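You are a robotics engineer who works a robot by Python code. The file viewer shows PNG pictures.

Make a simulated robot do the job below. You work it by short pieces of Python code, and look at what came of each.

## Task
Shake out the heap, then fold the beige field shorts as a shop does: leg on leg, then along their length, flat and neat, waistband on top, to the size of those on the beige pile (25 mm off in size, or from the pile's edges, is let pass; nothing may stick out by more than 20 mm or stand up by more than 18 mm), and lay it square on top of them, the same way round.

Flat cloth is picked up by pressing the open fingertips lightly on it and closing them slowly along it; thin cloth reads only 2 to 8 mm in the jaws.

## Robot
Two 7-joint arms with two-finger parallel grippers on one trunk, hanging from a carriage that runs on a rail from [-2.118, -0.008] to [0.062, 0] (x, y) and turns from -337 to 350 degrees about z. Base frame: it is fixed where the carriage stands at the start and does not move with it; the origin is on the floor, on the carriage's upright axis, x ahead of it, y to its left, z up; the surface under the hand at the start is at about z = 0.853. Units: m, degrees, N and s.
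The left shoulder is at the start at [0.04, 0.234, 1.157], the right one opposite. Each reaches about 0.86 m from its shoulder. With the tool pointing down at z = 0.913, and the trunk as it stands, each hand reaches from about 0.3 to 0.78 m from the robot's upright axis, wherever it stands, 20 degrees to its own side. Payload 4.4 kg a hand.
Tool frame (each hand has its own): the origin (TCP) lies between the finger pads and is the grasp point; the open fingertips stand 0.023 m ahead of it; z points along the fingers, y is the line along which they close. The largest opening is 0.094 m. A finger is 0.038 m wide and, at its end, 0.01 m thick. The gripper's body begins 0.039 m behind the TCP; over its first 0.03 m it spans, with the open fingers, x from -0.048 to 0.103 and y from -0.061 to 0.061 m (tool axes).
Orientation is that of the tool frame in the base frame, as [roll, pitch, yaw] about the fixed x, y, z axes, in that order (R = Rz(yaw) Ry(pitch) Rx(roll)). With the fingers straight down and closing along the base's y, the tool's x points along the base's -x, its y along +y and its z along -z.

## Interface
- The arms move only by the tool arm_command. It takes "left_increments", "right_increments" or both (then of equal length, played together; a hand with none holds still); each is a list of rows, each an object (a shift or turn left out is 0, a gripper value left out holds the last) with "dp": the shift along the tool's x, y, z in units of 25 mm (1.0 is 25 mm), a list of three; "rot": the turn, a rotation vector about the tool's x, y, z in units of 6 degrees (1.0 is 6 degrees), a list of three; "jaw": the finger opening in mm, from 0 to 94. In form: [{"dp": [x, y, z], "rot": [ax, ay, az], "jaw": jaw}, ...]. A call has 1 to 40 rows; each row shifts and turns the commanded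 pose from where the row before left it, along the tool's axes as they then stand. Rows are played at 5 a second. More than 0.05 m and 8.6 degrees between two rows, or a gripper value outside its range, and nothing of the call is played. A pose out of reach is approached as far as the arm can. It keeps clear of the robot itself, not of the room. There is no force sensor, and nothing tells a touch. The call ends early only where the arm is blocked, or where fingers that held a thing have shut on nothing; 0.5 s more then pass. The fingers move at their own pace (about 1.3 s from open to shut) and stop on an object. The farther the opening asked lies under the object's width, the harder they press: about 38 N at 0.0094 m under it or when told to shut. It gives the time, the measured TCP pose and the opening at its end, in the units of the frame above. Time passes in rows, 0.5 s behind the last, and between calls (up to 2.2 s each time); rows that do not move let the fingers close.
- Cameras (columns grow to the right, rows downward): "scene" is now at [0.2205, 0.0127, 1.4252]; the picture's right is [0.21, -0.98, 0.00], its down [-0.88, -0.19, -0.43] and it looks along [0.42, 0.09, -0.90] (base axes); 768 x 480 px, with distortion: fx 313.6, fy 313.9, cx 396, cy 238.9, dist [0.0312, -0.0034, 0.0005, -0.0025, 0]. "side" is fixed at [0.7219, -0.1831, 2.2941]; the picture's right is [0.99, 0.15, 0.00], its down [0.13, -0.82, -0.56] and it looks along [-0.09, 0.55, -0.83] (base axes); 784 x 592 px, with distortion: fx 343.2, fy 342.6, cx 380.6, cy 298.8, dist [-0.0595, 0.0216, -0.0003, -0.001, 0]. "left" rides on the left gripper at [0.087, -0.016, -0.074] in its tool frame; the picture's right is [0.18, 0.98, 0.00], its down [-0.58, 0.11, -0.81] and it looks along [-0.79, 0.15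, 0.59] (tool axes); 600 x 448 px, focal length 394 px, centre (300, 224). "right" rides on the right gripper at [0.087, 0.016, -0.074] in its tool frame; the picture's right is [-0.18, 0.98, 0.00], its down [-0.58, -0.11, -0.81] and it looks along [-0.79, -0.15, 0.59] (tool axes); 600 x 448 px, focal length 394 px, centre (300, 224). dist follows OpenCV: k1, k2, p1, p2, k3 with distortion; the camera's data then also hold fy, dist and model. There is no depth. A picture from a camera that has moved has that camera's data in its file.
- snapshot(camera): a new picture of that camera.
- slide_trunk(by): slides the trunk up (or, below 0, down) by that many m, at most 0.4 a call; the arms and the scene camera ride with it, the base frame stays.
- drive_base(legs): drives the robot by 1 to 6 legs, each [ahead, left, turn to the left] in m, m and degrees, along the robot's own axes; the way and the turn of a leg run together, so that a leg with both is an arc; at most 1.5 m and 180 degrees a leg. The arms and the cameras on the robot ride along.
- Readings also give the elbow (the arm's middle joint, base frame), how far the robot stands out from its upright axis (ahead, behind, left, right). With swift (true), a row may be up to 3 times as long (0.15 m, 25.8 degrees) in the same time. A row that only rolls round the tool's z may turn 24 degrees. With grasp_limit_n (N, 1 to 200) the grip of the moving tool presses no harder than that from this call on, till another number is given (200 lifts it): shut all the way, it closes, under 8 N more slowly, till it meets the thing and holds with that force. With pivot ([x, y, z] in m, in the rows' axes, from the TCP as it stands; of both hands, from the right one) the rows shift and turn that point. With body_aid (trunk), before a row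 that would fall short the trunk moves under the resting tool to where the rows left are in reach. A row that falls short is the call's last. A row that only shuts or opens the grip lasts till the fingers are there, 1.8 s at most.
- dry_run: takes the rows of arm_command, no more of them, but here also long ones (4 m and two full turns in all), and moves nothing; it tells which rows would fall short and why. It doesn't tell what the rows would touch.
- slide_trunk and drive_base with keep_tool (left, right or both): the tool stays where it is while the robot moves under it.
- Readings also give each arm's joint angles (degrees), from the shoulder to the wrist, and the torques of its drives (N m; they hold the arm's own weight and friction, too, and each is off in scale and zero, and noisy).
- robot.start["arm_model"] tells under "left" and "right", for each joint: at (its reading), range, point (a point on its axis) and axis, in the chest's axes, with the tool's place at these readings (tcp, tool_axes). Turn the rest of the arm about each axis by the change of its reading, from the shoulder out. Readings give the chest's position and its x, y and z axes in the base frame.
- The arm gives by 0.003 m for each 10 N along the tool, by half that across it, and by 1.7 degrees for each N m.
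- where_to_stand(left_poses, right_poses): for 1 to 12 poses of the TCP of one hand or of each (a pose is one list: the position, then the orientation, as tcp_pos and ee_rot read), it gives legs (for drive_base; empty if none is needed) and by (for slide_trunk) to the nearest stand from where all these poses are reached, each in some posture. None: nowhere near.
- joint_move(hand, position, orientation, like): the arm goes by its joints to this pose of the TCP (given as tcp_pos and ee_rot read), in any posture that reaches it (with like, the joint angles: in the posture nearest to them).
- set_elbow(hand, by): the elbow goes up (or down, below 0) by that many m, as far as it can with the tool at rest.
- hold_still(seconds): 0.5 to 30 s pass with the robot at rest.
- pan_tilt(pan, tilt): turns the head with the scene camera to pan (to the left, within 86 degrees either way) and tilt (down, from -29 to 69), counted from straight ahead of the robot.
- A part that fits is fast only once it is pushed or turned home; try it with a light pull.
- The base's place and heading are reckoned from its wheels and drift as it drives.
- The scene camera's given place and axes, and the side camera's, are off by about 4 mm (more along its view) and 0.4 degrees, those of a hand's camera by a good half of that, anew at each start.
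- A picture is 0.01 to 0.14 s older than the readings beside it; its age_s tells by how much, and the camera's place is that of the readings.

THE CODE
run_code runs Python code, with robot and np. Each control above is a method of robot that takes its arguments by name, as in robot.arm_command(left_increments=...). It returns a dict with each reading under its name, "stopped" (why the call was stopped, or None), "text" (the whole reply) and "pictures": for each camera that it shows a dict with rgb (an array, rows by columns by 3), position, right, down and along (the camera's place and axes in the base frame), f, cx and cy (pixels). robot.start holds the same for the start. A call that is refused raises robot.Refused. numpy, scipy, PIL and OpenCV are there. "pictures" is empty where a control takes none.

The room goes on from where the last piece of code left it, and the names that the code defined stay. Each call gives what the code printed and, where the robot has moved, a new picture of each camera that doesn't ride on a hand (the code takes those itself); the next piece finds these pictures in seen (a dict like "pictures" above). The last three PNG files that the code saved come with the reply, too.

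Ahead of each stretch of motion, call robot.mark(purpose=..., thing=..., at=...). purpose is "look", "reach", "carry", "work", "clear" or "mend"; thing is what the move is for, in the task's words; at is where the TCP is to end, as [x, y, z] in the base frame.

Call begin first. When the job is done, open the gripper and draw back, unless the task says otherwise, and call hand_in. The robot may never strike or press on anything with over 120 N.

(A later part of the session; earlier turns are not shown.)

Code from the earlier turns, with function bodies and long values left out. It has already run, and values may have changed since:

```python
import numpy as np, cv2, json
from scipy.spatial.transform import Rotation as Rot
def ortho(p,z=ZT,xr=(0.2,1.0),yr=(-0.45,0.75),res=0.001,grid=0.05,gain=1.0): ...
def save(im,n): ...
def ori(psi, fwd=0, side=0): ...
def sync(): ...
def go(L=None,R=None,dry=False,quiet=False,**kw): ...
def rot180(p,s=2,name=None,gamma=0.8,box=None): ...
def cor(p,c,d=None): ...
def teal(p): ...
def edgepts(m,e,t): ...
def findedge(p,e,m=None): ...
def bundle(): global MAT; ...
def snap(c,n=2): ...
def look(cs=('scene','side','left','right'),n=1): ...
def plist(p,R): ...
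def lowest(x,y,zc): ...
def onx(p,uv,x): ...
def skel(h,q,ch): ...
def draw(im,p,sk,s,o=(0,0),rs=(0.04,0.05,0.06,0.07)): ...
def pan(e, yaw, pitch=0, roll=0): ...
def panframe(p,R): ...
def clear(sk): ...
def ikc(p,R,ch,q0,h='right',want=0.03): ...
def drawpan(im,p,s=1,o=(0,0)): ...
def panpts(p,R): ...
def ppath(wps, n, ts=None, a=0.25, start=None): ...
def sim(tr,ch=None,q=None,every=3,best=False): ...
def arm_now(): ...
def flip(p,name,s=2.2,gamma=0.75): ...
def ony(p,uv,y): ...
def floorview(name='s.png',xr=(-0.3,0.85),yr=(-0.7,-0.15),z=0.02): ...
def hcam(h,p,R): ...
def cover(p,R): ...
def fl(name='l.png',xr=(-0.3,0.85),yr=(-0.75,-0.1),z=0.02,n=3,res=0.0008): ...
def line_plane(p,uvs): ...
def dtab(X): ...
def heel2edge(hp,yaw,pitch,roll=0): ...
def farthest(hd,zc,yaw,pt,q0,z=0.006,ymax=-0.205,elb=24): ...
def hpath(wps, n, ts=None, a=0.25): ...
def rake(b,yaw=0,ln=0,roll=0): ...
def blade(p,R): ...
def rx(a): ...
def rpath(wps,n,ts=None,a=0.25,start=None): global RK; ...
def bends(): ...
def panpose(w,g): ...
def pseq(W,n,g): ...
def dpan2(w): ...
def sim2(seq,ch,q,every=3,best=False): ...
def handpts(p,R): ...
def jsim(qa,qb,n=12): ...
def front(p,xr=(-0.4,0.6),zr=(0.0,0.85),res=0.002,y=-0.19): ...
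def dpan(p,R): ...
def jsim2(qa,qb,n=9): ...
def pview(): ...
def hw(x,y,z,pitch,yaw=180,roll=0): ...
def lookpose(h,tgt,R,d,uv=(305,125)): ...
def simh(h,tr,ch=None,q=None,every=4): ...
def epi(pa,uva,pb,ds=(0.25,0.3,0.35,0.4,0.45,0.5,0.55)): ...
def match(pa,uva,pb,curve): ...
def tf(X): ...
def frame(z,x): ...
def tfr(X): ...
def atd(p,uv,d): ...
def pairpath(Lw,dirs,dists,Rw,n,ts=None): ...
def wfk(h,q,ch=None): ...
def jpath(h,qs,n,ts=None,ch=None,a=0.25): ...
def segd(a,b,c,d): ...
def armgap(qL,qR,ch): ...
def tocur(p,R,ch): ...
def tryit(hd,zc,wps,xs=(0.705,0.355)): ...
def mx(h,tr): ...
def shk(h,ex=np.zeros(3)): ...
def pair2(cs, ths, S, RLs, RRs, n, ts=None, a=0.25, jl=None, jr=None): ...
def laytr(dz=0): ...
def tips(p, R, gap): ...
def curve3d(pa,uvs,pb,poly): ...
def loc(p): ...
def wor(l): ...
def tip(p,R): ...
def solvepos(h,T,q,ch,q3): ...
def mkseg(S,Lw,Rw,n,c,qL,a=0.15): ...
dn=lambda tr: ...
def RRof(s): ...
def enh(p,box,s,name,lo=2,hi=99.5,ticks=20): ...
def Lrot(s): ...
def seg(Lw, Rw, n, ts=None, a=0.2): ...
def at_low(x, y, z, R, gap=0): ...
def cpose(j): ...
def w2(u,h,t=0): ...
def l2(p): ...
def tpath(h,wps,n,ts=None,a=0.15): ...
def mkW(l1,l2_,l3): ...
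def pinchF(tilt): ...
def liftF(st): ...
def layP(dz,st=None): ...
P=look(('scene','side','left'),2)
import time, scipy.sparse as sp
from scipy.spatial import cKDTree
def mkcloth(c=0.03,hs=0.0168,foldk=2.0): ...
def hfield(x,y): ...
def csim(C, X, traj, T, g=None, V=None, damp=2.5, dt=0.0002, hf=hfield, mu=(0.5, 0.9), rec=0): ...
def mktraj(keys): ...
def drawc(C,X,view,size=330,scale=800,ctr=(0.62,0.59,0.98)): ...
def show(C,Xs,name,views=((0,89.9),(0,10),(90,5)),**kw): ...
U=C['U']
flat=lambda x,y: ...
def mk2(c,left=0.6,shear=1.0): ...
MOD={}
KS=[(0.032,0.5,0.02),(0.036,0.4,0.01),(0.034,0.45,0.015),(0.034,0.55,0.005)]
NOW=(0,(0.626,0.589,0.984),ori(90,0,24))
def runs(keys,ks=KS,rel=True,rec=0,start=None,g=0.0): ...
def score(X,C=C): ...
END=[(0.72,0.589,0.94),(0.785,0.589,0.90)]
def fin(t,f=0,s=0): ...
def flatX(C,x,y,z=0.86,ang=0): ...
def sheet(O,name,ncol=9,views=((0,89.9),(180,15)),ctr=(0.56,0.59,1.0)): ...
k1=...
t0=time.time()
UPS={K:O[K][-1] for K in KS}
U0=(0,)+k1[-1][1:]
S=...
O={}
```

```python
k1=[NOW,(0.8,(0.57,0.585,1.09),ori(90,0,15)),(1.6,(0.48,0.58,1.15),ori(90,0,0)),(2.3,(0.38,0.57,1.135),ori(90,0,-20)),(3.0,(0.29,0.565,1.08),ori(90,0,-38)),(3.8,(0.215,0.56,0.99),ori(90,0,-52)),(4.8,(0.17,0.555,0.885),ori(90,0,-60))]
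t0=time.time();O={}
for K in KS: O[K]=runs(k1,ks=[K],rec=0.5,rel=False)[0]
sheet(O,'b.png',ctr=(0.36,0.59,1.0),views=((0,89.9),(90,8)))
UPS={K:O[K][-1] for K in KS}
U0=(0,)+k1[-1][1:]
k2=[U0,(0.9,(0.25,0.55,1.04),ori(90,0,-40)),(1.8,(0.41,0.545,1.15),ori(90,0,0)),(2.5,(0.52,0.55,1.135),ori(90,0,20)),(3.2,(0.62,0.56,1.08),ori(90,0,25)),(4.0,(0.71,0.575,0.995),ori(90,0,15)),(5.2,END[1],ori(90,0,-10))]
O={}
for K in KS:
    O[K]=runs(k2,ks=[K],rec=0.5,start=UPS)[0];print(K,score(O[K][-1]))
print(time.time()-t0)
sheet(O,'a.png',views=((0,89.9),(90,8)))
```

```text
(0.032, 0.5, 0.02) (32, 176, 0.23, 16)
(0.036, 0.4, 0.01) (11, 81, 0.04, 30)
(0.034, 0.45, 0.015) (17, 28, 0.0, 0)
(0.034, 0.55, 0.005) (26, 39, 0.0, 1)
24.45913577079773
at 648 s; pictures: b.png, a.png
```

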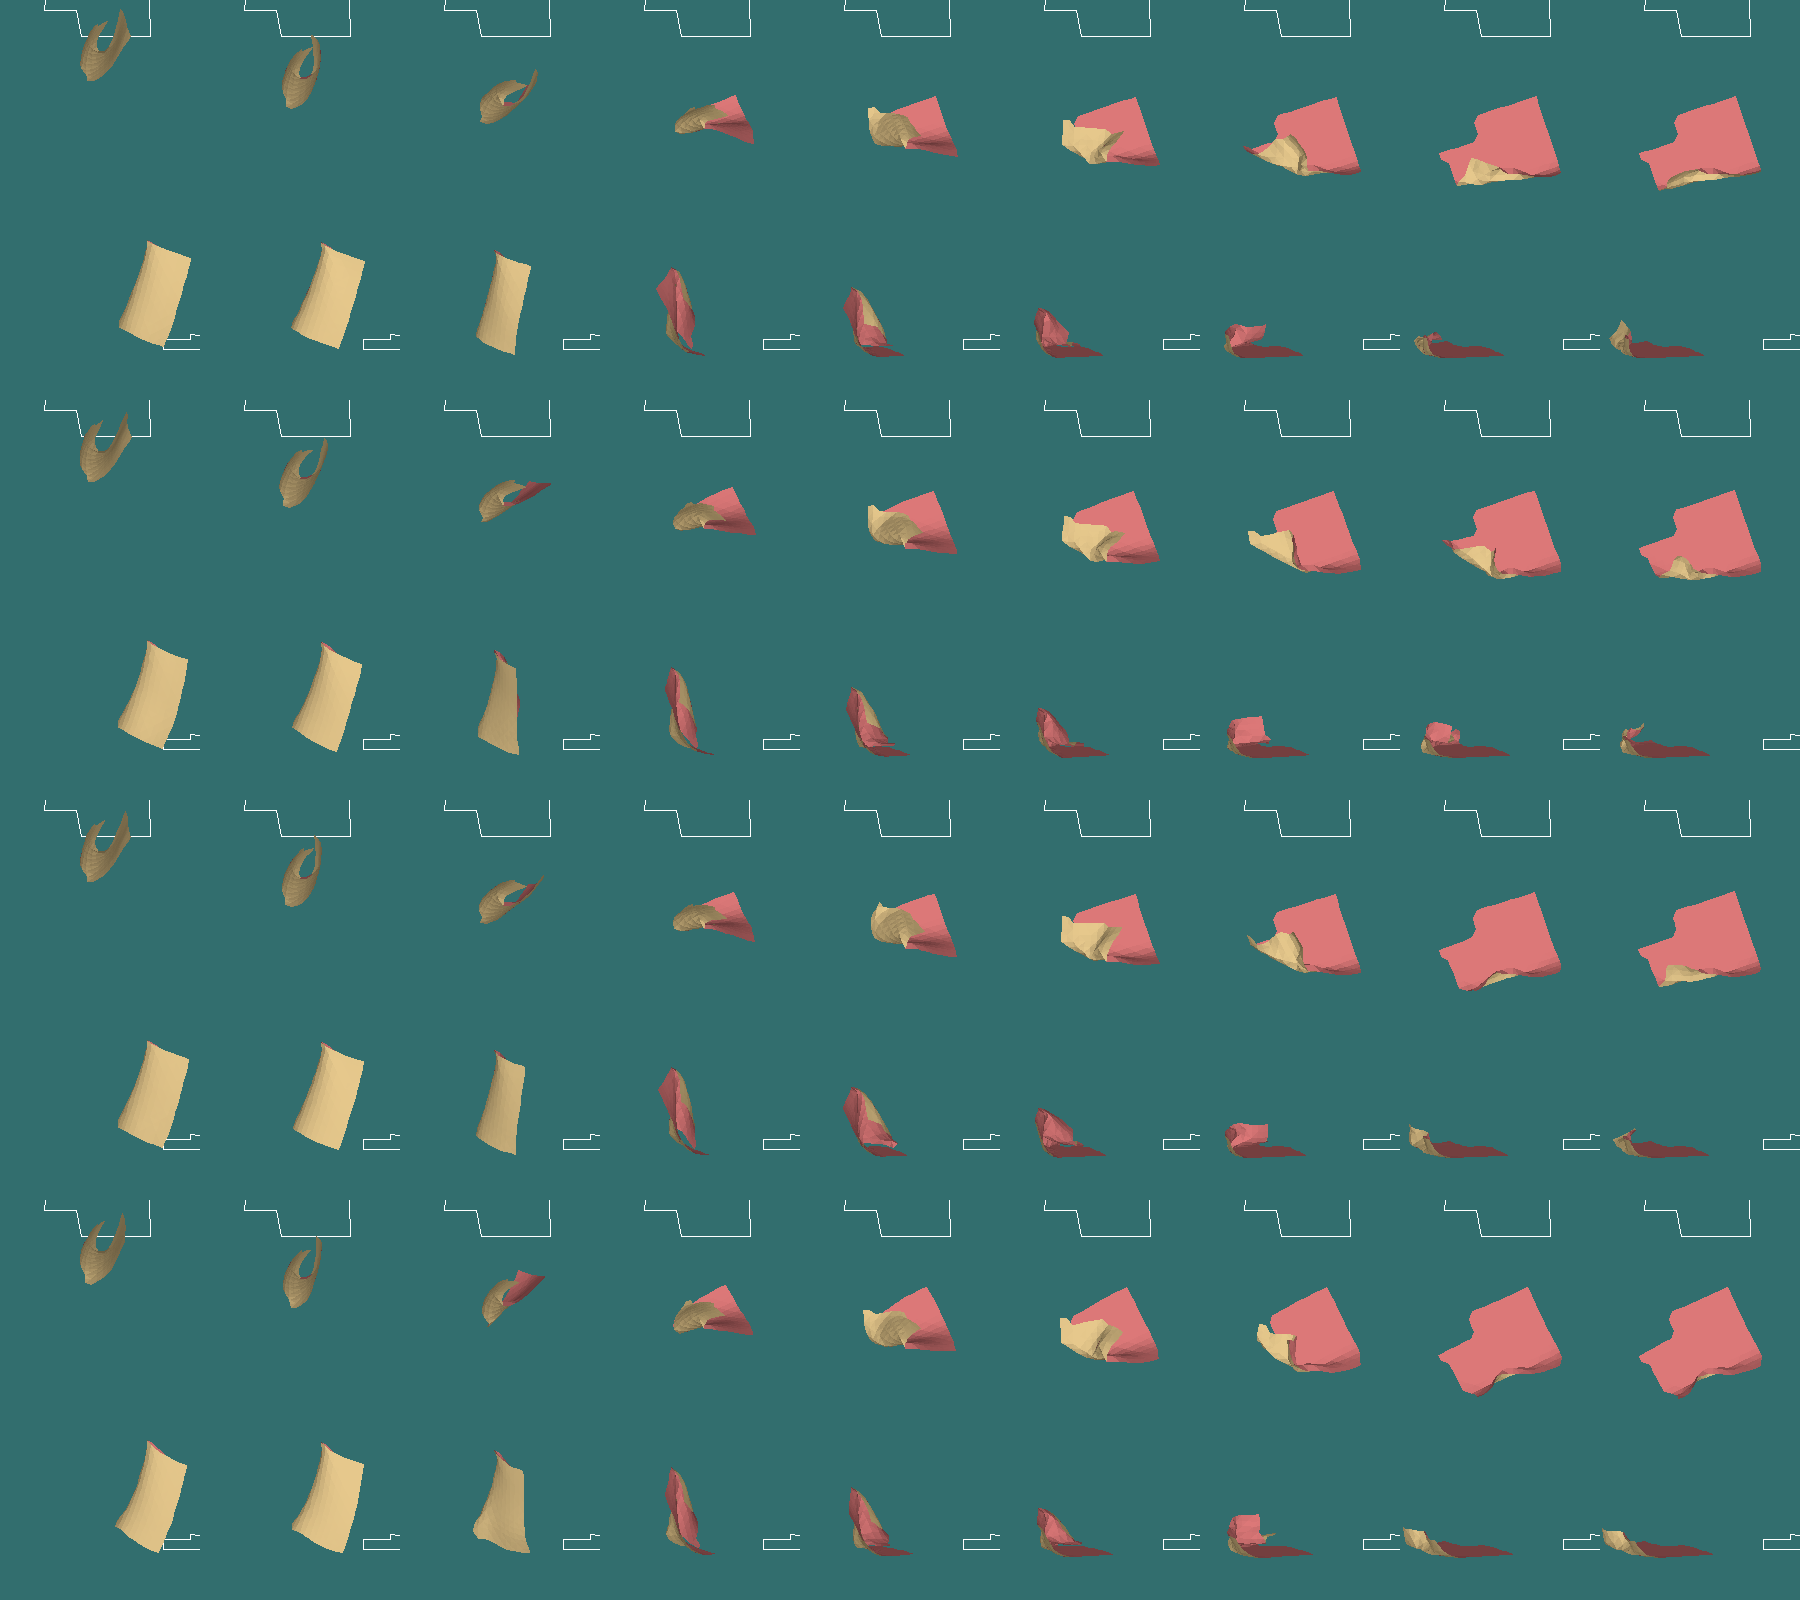

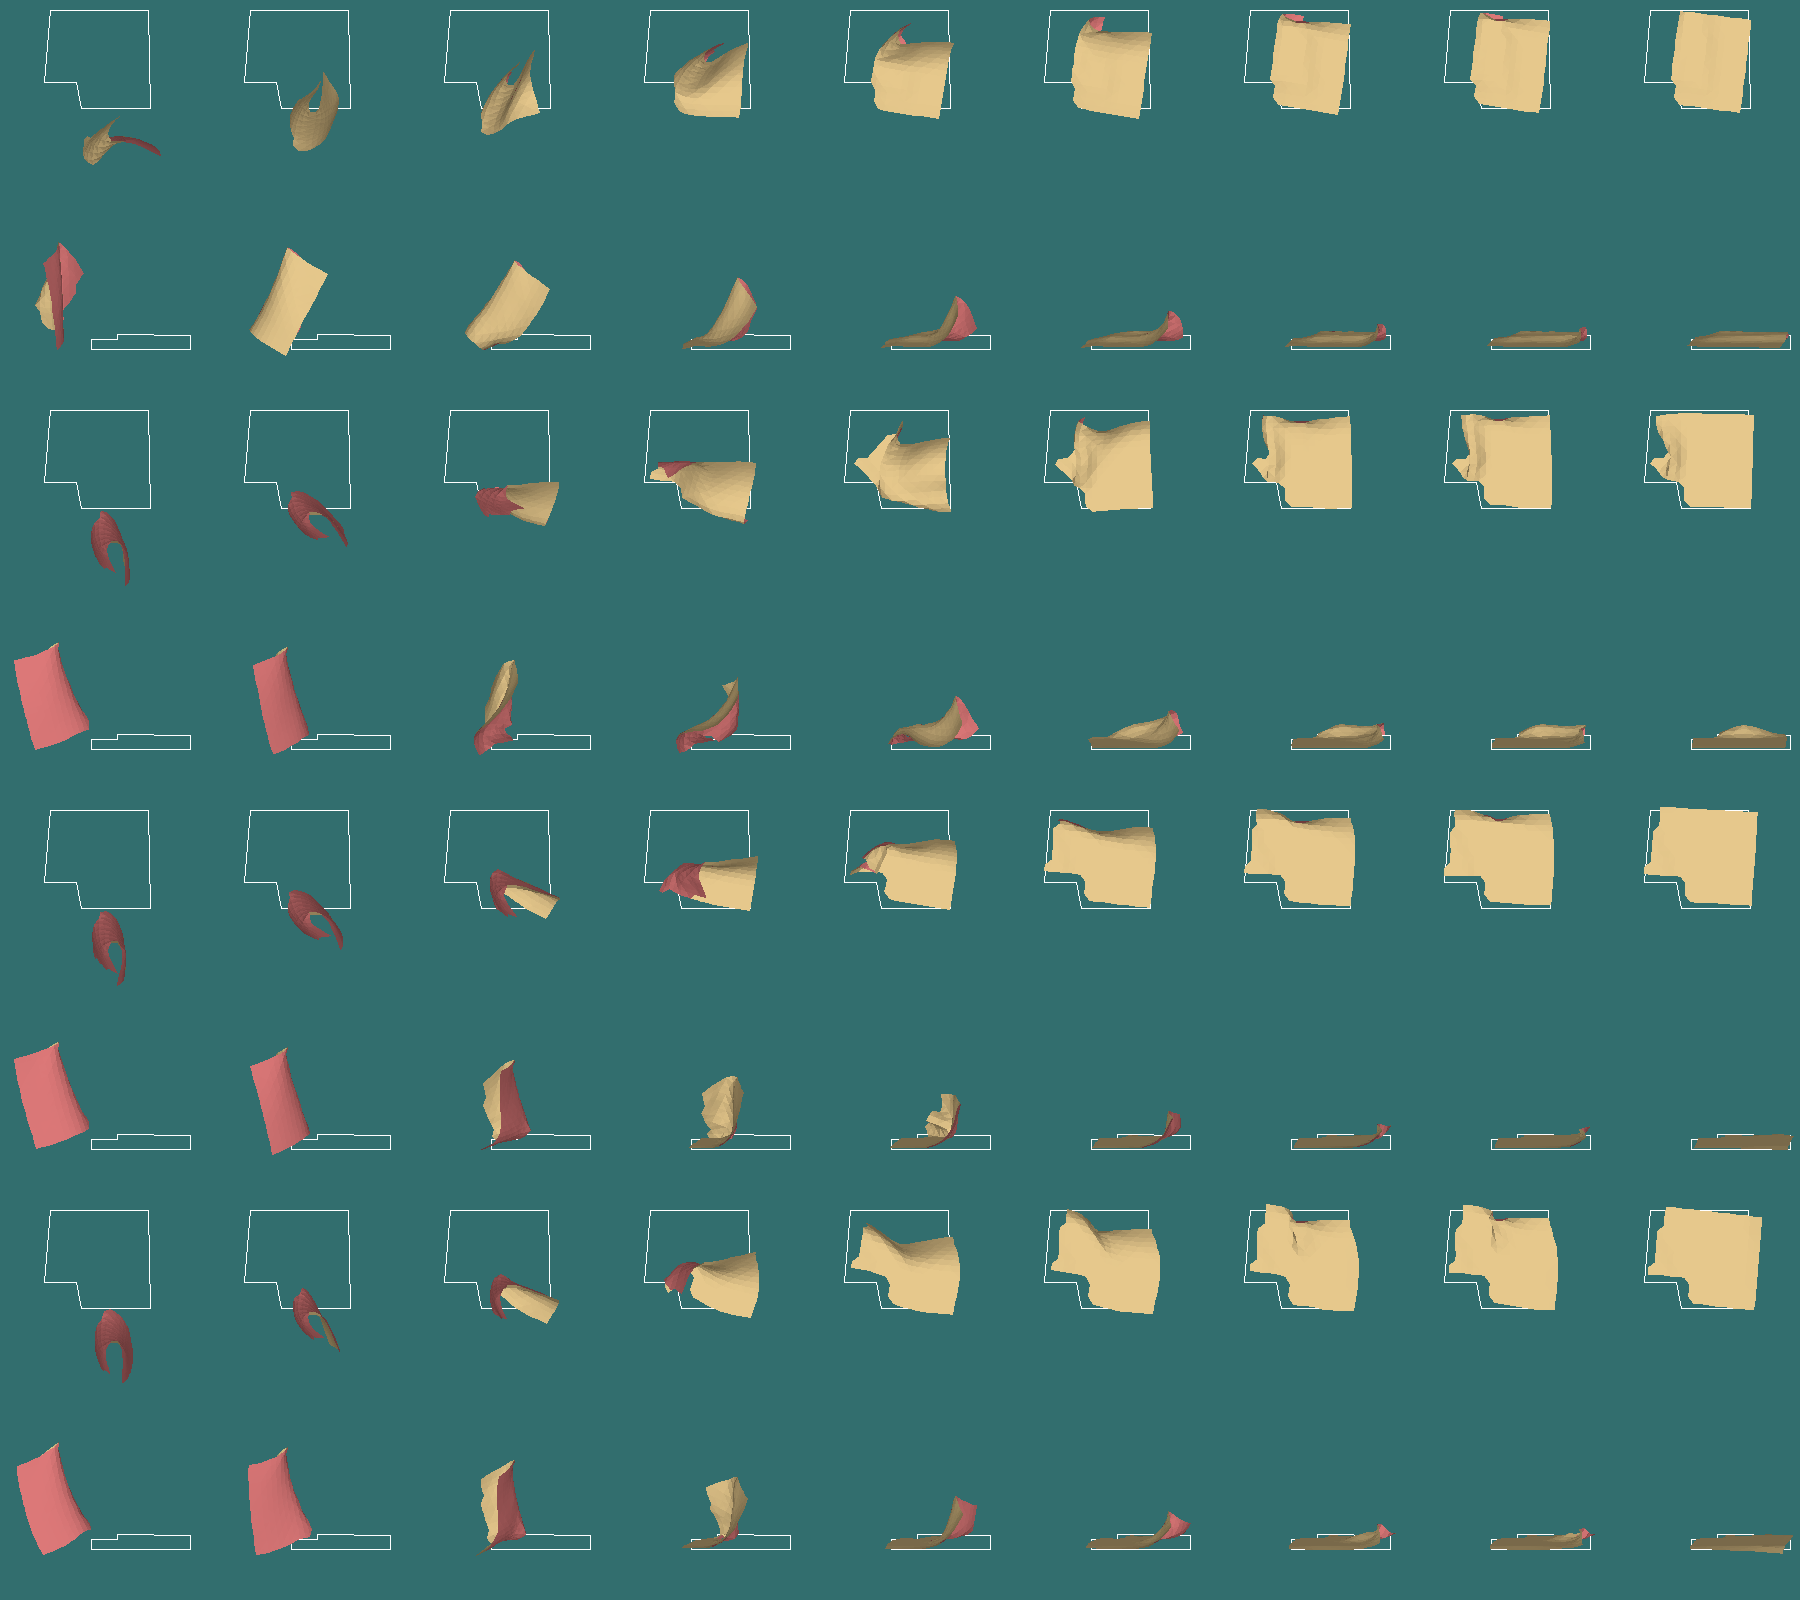

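```python
k0=[NOW,(0.8,(0.66,0.589,0.93),ori(90,0,24)),(1.3,(0.675,0.589,0.905),ori(90,0,20))]
t0=time.time()
DOWN={K:runs(k0,ks=[K])[0] for K in KS}
g=-0.113;yc=0.589+g
def gpos(X,g):
    gi=np.where((abs(U[:,0]-g)<0.02)&(U[:,1]>0.01)&(U[:,1]<0.02))[0];return X[gi].mean(0)
O={}
for K in KS:
    p=gpos(DOWN[K],g)
    k=[(0,p,ori(90,0,90)),(0.5,p+[0,0,0.01],ori(90,0,20)),(2.2,(0.52,0.62,1.22),ori(60,-35,0)),(3.0,(0.54,0.76,1.22),ori(50,-35,0)),(3.7,(0.62,0.67,1.16),ori(55,-30,10)),(4.4,(0.69,0.59,1.06),ori(65,-20,20)),(5.1,(0.745,0.525,0.96),ori(80,-10,10)),(5.9,(0.785,yc,0.90),ori(90,0,-10))]
    O[K]=runs(k,ks=[K],rec=0.6,start=DOWN,g=g)[0];print(K,np.round(p,3),score(O[K][-1]))
    O[K]=[DOWN[K]]+O[K][2:]
print(time.time()-t0)
sheet(O,'a.png',ncol=9,views=((0,89.9),(135,10)),ctr=(0.62,0.66,1.02))
```

```text
(0.032, 0.5, 0.02) [0.673 0.48  0.887] (4, 5, 0.0, 1)
(0.036, 0.4, 0.01) [0.684 0.545 0.887] (43, 74, 0.01, 23)
(0.034, 0.45, 0.015) [0.674 0.481 0.887] (12, 15, 0.0, 0)
(0.034, 0.55, 0.005) [0.668 0.495 0.887] (56, 115, 0.05, 53)
17.06443953514099
at 648 s; pictures: a.png
```

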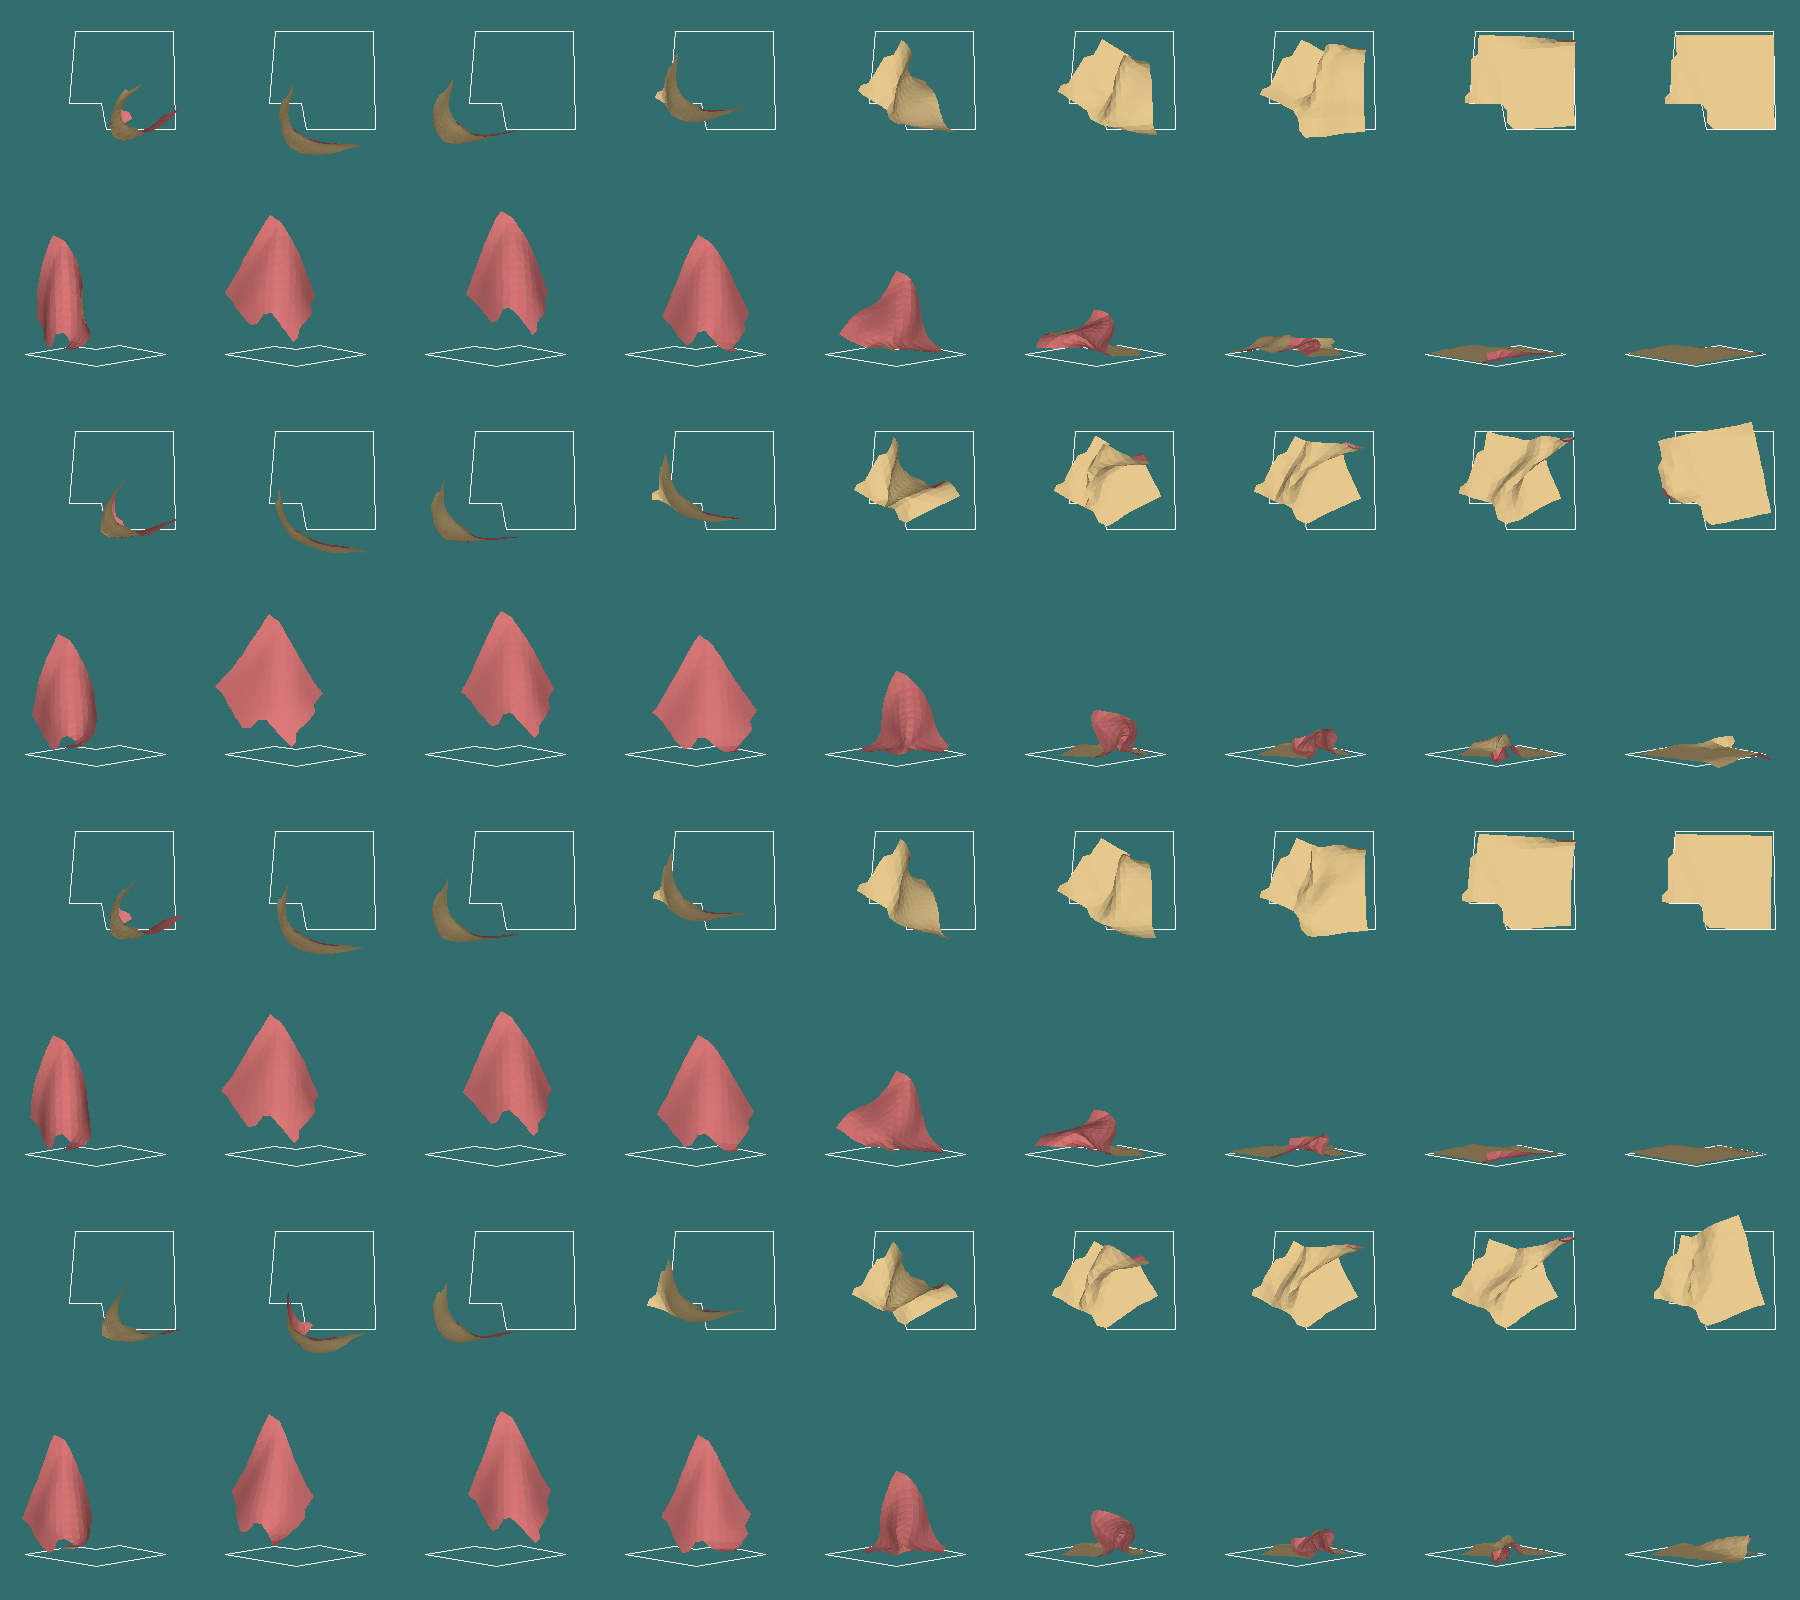

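```python
def csim2(C,X,grips,T,V=None,damp=4.0,dt=2e-4,hf=hfield,mu=(0.5,0.9),rec=0):
    U=C['U'];m=C['m'][:,None];D=C['D'];Dt=C['Dt'];Q=C['Q'];l0=C['l0'];k=1500.
    X=X.copy();V=np.zeros_like(X) if V is None else V.copy()
    G=[]
    for g,tr in grips:
        gi=np.where((abs(U[:,0]-g)<0.02)&(U[:,1]<0.02))[0]
        G.append([gi,np.c_[-(U[gi,0]-g),np.zeros(len(gi)),U[gi,1]-0.017],tr,None,X[gi].copy()])
    out=[];N=int(T/dt)
    for s in range(N):
        if s%25==0:
            pr=cKDTree(X).query_pairs(0.02,output_type='ndarray')
            pr=pr[np.linalg.norm(U[pr[:,0]]-U[pr[:,1]],axis=1)>0.03]
            hh=hf(X[:,0],X[:,1]);mm=np.where(hh>0.856,mu[1],mu[0]);hh=hh+0.006
            for q in G:
                p,R=q[2]((s+25)*dt);w=min(1,(s+25)*dt/0.4);q[3]=((p+R.apply(q[1]))*w+q[4]*(1-w)-X[q[0]])/(25*dt)
        e=D@X;l=np.sqrt((e*e).sum(1))
        F=-(Dt@((k*(1-l0/l))[:,None]*e))-Q@X
        if len(pr):
            d=X[pr[:,0]]-X[pr[:,1]];dl=np.sqrt((d*d).sum(1))+1e-9;f=(150*np.maximum(0.015-dl,0)/dl)[:,None]*d
            np.add.at(F,pr[:,0],f);np.add.at(F,pr[:,1],-f)
        V+=dt*(F/m-damp*V);V[:,2]-=9.81*dt
        need=np.minimum((hh-X[:,2])/dt,0.15);dv=np.maximum(need-V[:,2],0)
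        V[:,2]+=dv;vt=np.sqrt(V[:,0]**2+V[:,1]**2)+1e-12;sc=np.maximum(1-mm*dv/vt,0);V[:,0]*=sc;V[:,1]*=sc
        for q in G: V[q[0]]=q[3]
        X+=dt*V
        if rec and (s+1)%int(rec/dt)==0: out.append(X.copy())
    return X,V,out
def two(K,gl,dy,gr=-0.113,xe=0.64):
    C,Xh,Xn=MOD[K];out=[]
    y0=0.589+dy
    X=Xh+[0,dy,0.03]
    pr=gpos(X,gr);pm=gpos(X,0)
    # right takes the corner, left lets go
    X,V,o=csim2(C,X,[(gr,mktraj([(0,pr,ori(90,0,0)),(1,(0.42,y0+gr,1.25),ori(90,-20,0))]))],2.0,hf=flat);out.append(X)
    pl=gpos(X,gl)
    L=[(0,pl,ori(90,-30,0)),(1.2,(0.42,y0+gl,1.17),ori(90,0,0))];R=[(0,(0.42,y0+gr,1.25),ori(90,-20,0)),(1.2,(0.42,y0+gr+0.002,1.17),ori(90,0,0))]
    for t,x,z,s in [(2.0,0.42,1.13,0),(2.8,0.50,1.06,0),(3.6,0.58,0.98,-10),(4.4,xe,0.92,-20)]:
        L.append((t,(x,y0+gl,z),ori(90,0,s)));R.append((t,(x,y0+gr+0.002,z),ori(90,0,s)))
    X,V,o=csim2(C,X,[(gr,mktraj(R)),(gl,mktraj(L))],4.6,rec=0.9);out+=o[1:]
    X,V,o=csim2(C,X,[(gl,mktraj([(0,)+L[-1][1:],(0.8,)+L[-1][1:],(2.6,(0.785,0.589+gl,0.903),ori(90,0,-30))]))],2.8,rec=0.9);out+=o
    X,V,o=csim2(C,X,[],0.7);out.append(X)
    return out
t0=time.time();O={}
for K,gl,dy in [(KS[3],0.055,-0.08),(KS[0],0.055,-0.08),(KS[3],0.088,-0.12),(KS[0],0.088,-0.12)]:
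    O[K,gl]=two(K,gl,dy);print(K,gl,score(O[K,gl][-1]))
print(time.time()-t0)
sheet(O,'a.png',ncol=9,views=((0,89.9),(160,10)),ctr=(0.58,0.55,1.02))
```

```text
(0.034, 0.55, 0.005) 0.055 (16, 24, 0.0, 0)
(0.032, 0.5, 0.02) 0.055 (3, 5, 0.0, 0)
(0.034, 0.55, 0.005) 0.088 (19, 26, 0.0, 0)
(0.032, 0.5, 0.02) 0.088 (3, 5, 0.0, 0)
19.482141494750977
at 648 s; pictures: a.png
```

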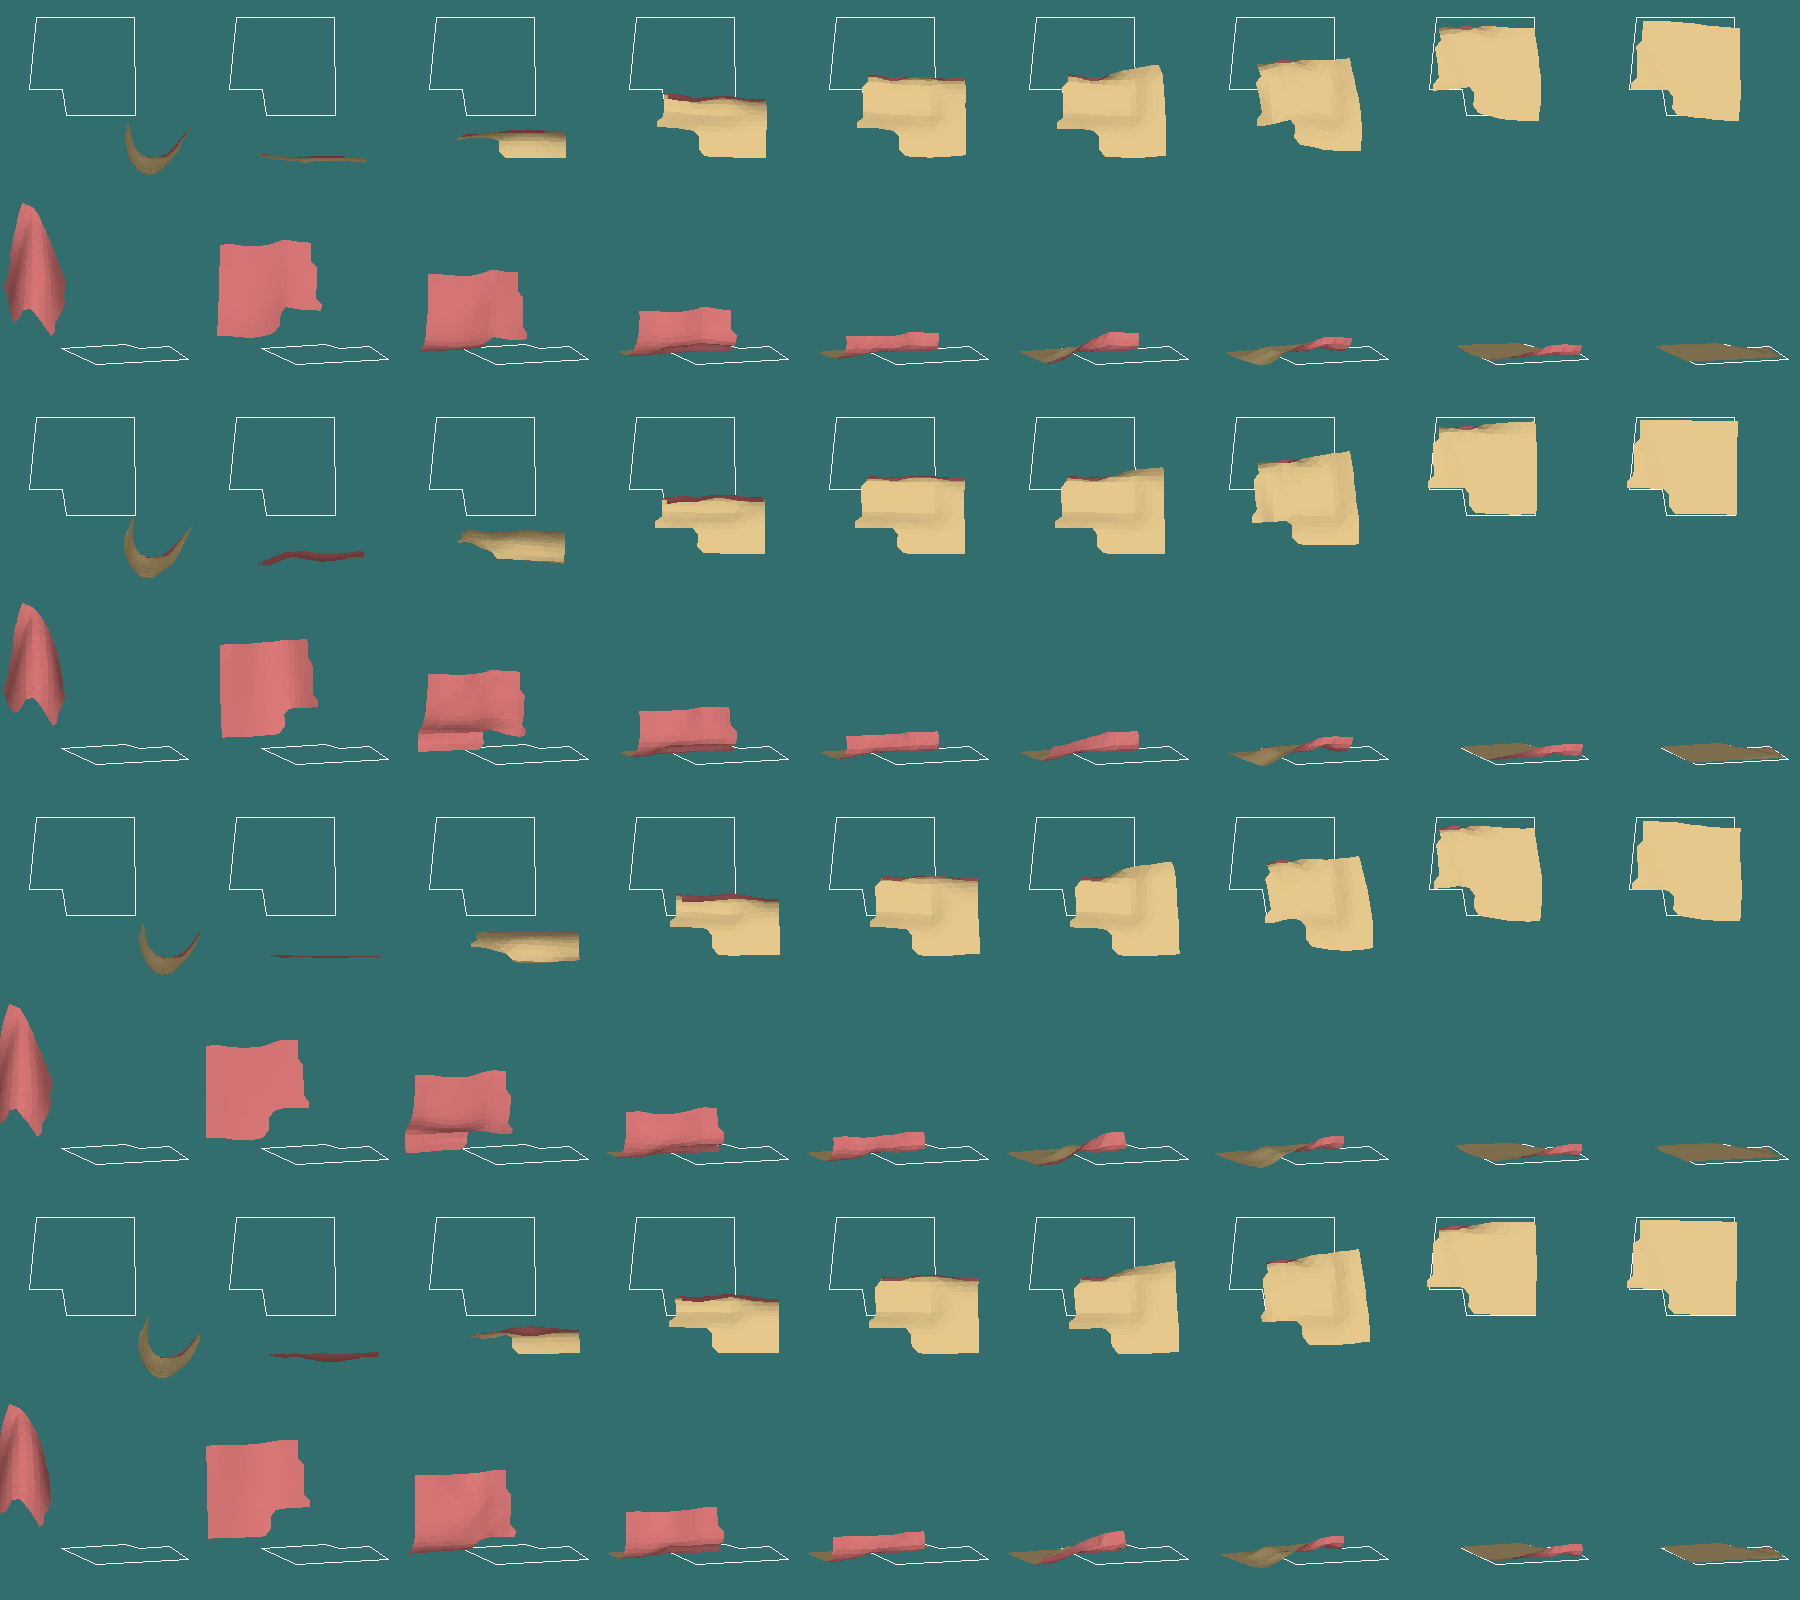

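```python
t0=time.time();Xs=[]
K=KS[3];C,Xh,Xn=MOD[K]
for f,s in [(-30,0),(-50,0),(-75,0),(-30,-40),(-50,-40),(-75,-40)]:
    X,V,_=csim2(C,Xh+[0,0,0.05],[(0,mktraj([(0,(0.46,0.589,1.19),ori(90,0,15)),(1.5,(0.46,0.589,1.22),ori(90,f,s))]))],2.5,hf=flat);Xs.append(X)
show(C,Xs,'a.png',ctr=np.array((0.46,0.59,1.08)),size=280,scale=700,views=((0,89.9),(180,5)))
def foldf(p,tilt,side,psi=90):
    R=ori(psi,0,0)*Rot.from_euler('y',-tilt,degrees=True)*Rot.from_euler('x',-side,degrees=True)
    return R
print(np.round(foldf(0,30,0).apply([1,0,0]),2),np.round(foldf(0,0,20).apply([0,0,1]),2),np.round(ori(90,0,20).apply([0,0,1]),2))
def both(keys,gr=-0.113):
    L=[(t,np.array(p),R) for t,p,R in keys];Rr=[(t,np.array(p)+R.apply([-gr-0.001,0,0]),R) for t,p,R in keys]
    return L,Rr
print(time.time()-t0)
```

```text
[-0.   -0.87 -0.5 ] [-0.34  0.   -0.94] [-0.34  0.   -0.94]
8.671342134475708
at 648 s; pictures: a.png
```

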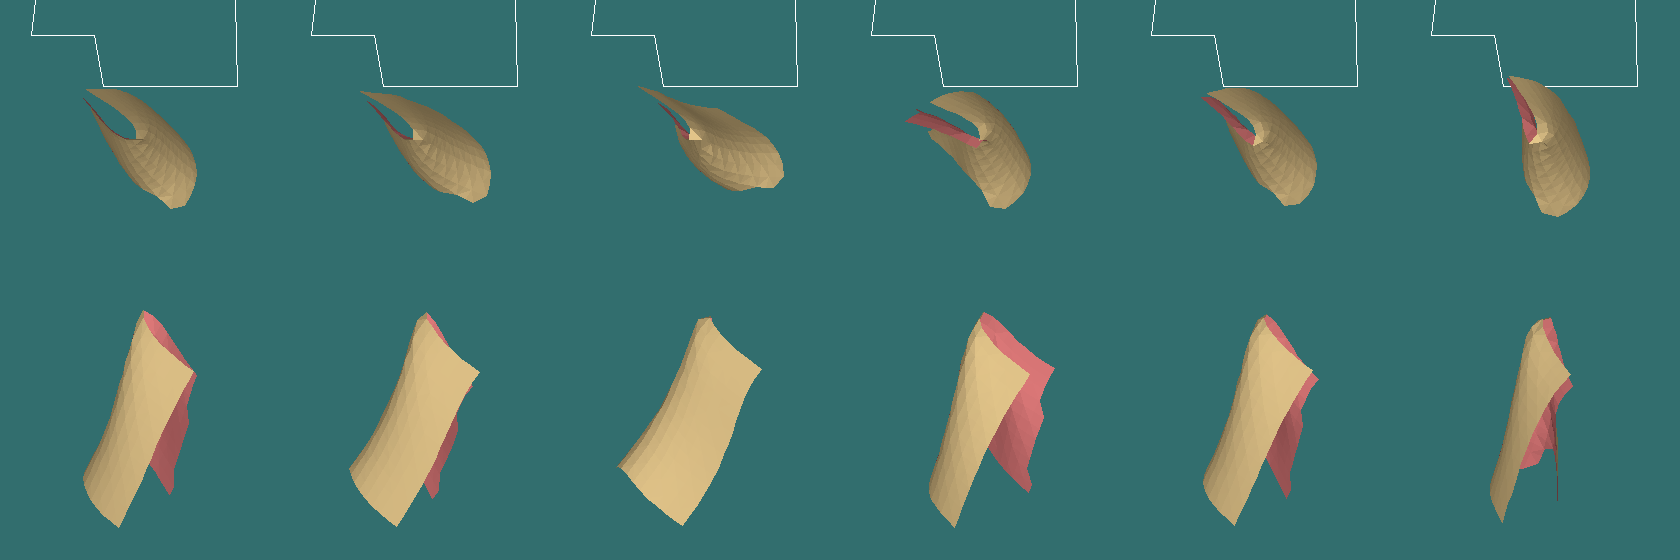

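```python
def two0(K,tilt0,tilt1,side,gr=-0.113,y0=0.57,rec=0.7):
    C,Xh,Xn=MOD[K];out=[]
    X=Xh+[0,y0-0.589,0.03];pr=gpos(X,gr)
    keys=[(0,(0.46,y0,1.17),foldf(0,0,15)),(1.2,(0.44,y0,1.17),foldf(0,tilt0,side)),(2.0,(0.42,y0,1.17),foldf(0,tilt0,side)),(3.0,(0.42,y0,1.13),foldf(0,tilt1,side)),(3.8,(0.50,y0,1.06),foldf(0,tilt1*0.7,side)),(4.6,(0.58,y0,0.98),foldf(0,tilt1*0.3,side)),(5.4,(0.63,y0,0.925),foldf(0,0,-30))]
    L,R=both(keys,gr);R[0]=(0,pr,ori(140,0,0))
    X,V,o=csim2(C,X,[(gr,mktraj(R)),(0,mktraj(L))],5.6,rec=rec);out+=o[2:]
    X,V,o=csim2(C,X,[(0,mktraj([(0,)+L[-1][1:],(0.8,)+L[-1][1:],(2.4,(0.785,0.589,0.903),ori(90,0,-15))]))],2.6,rec=1.3);out+=o
    X,V,o=csim2(C,X,[],0.7);out.append(X)
    return out
t0=time.time();O={}
for a in [(KS[3],0,0,0),(KS[3],-40,0,-20),(KS[3],-40,-20,-20),(KS[1],-40,-20,-20)]:
    O[a]=two0(*a);print(a,score(O[a][-1]))
print(time.time()-t0)
sheet(O,'a.png',ncol=9,views=((0,89.9),(170,10)),ctr=(0.58,0.57,1.02))
```

```text
((0.034, 0.55, 0.005), 0, 0, 0) (7, 12, 0.0, 0)
((0.034, 0.55, 0.005), -40, 0, -20) (8, 13, 0.0, 0)
((0.034, 0.55, 0.005), -40, -20, -20) (17, 32, 0.0, 0)
((0.036, 0.4, 0.01), -40, -20, -20) (15, 26, 0.0, 0)
18.317023277282715
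at 648 s; pictures: a.png
```

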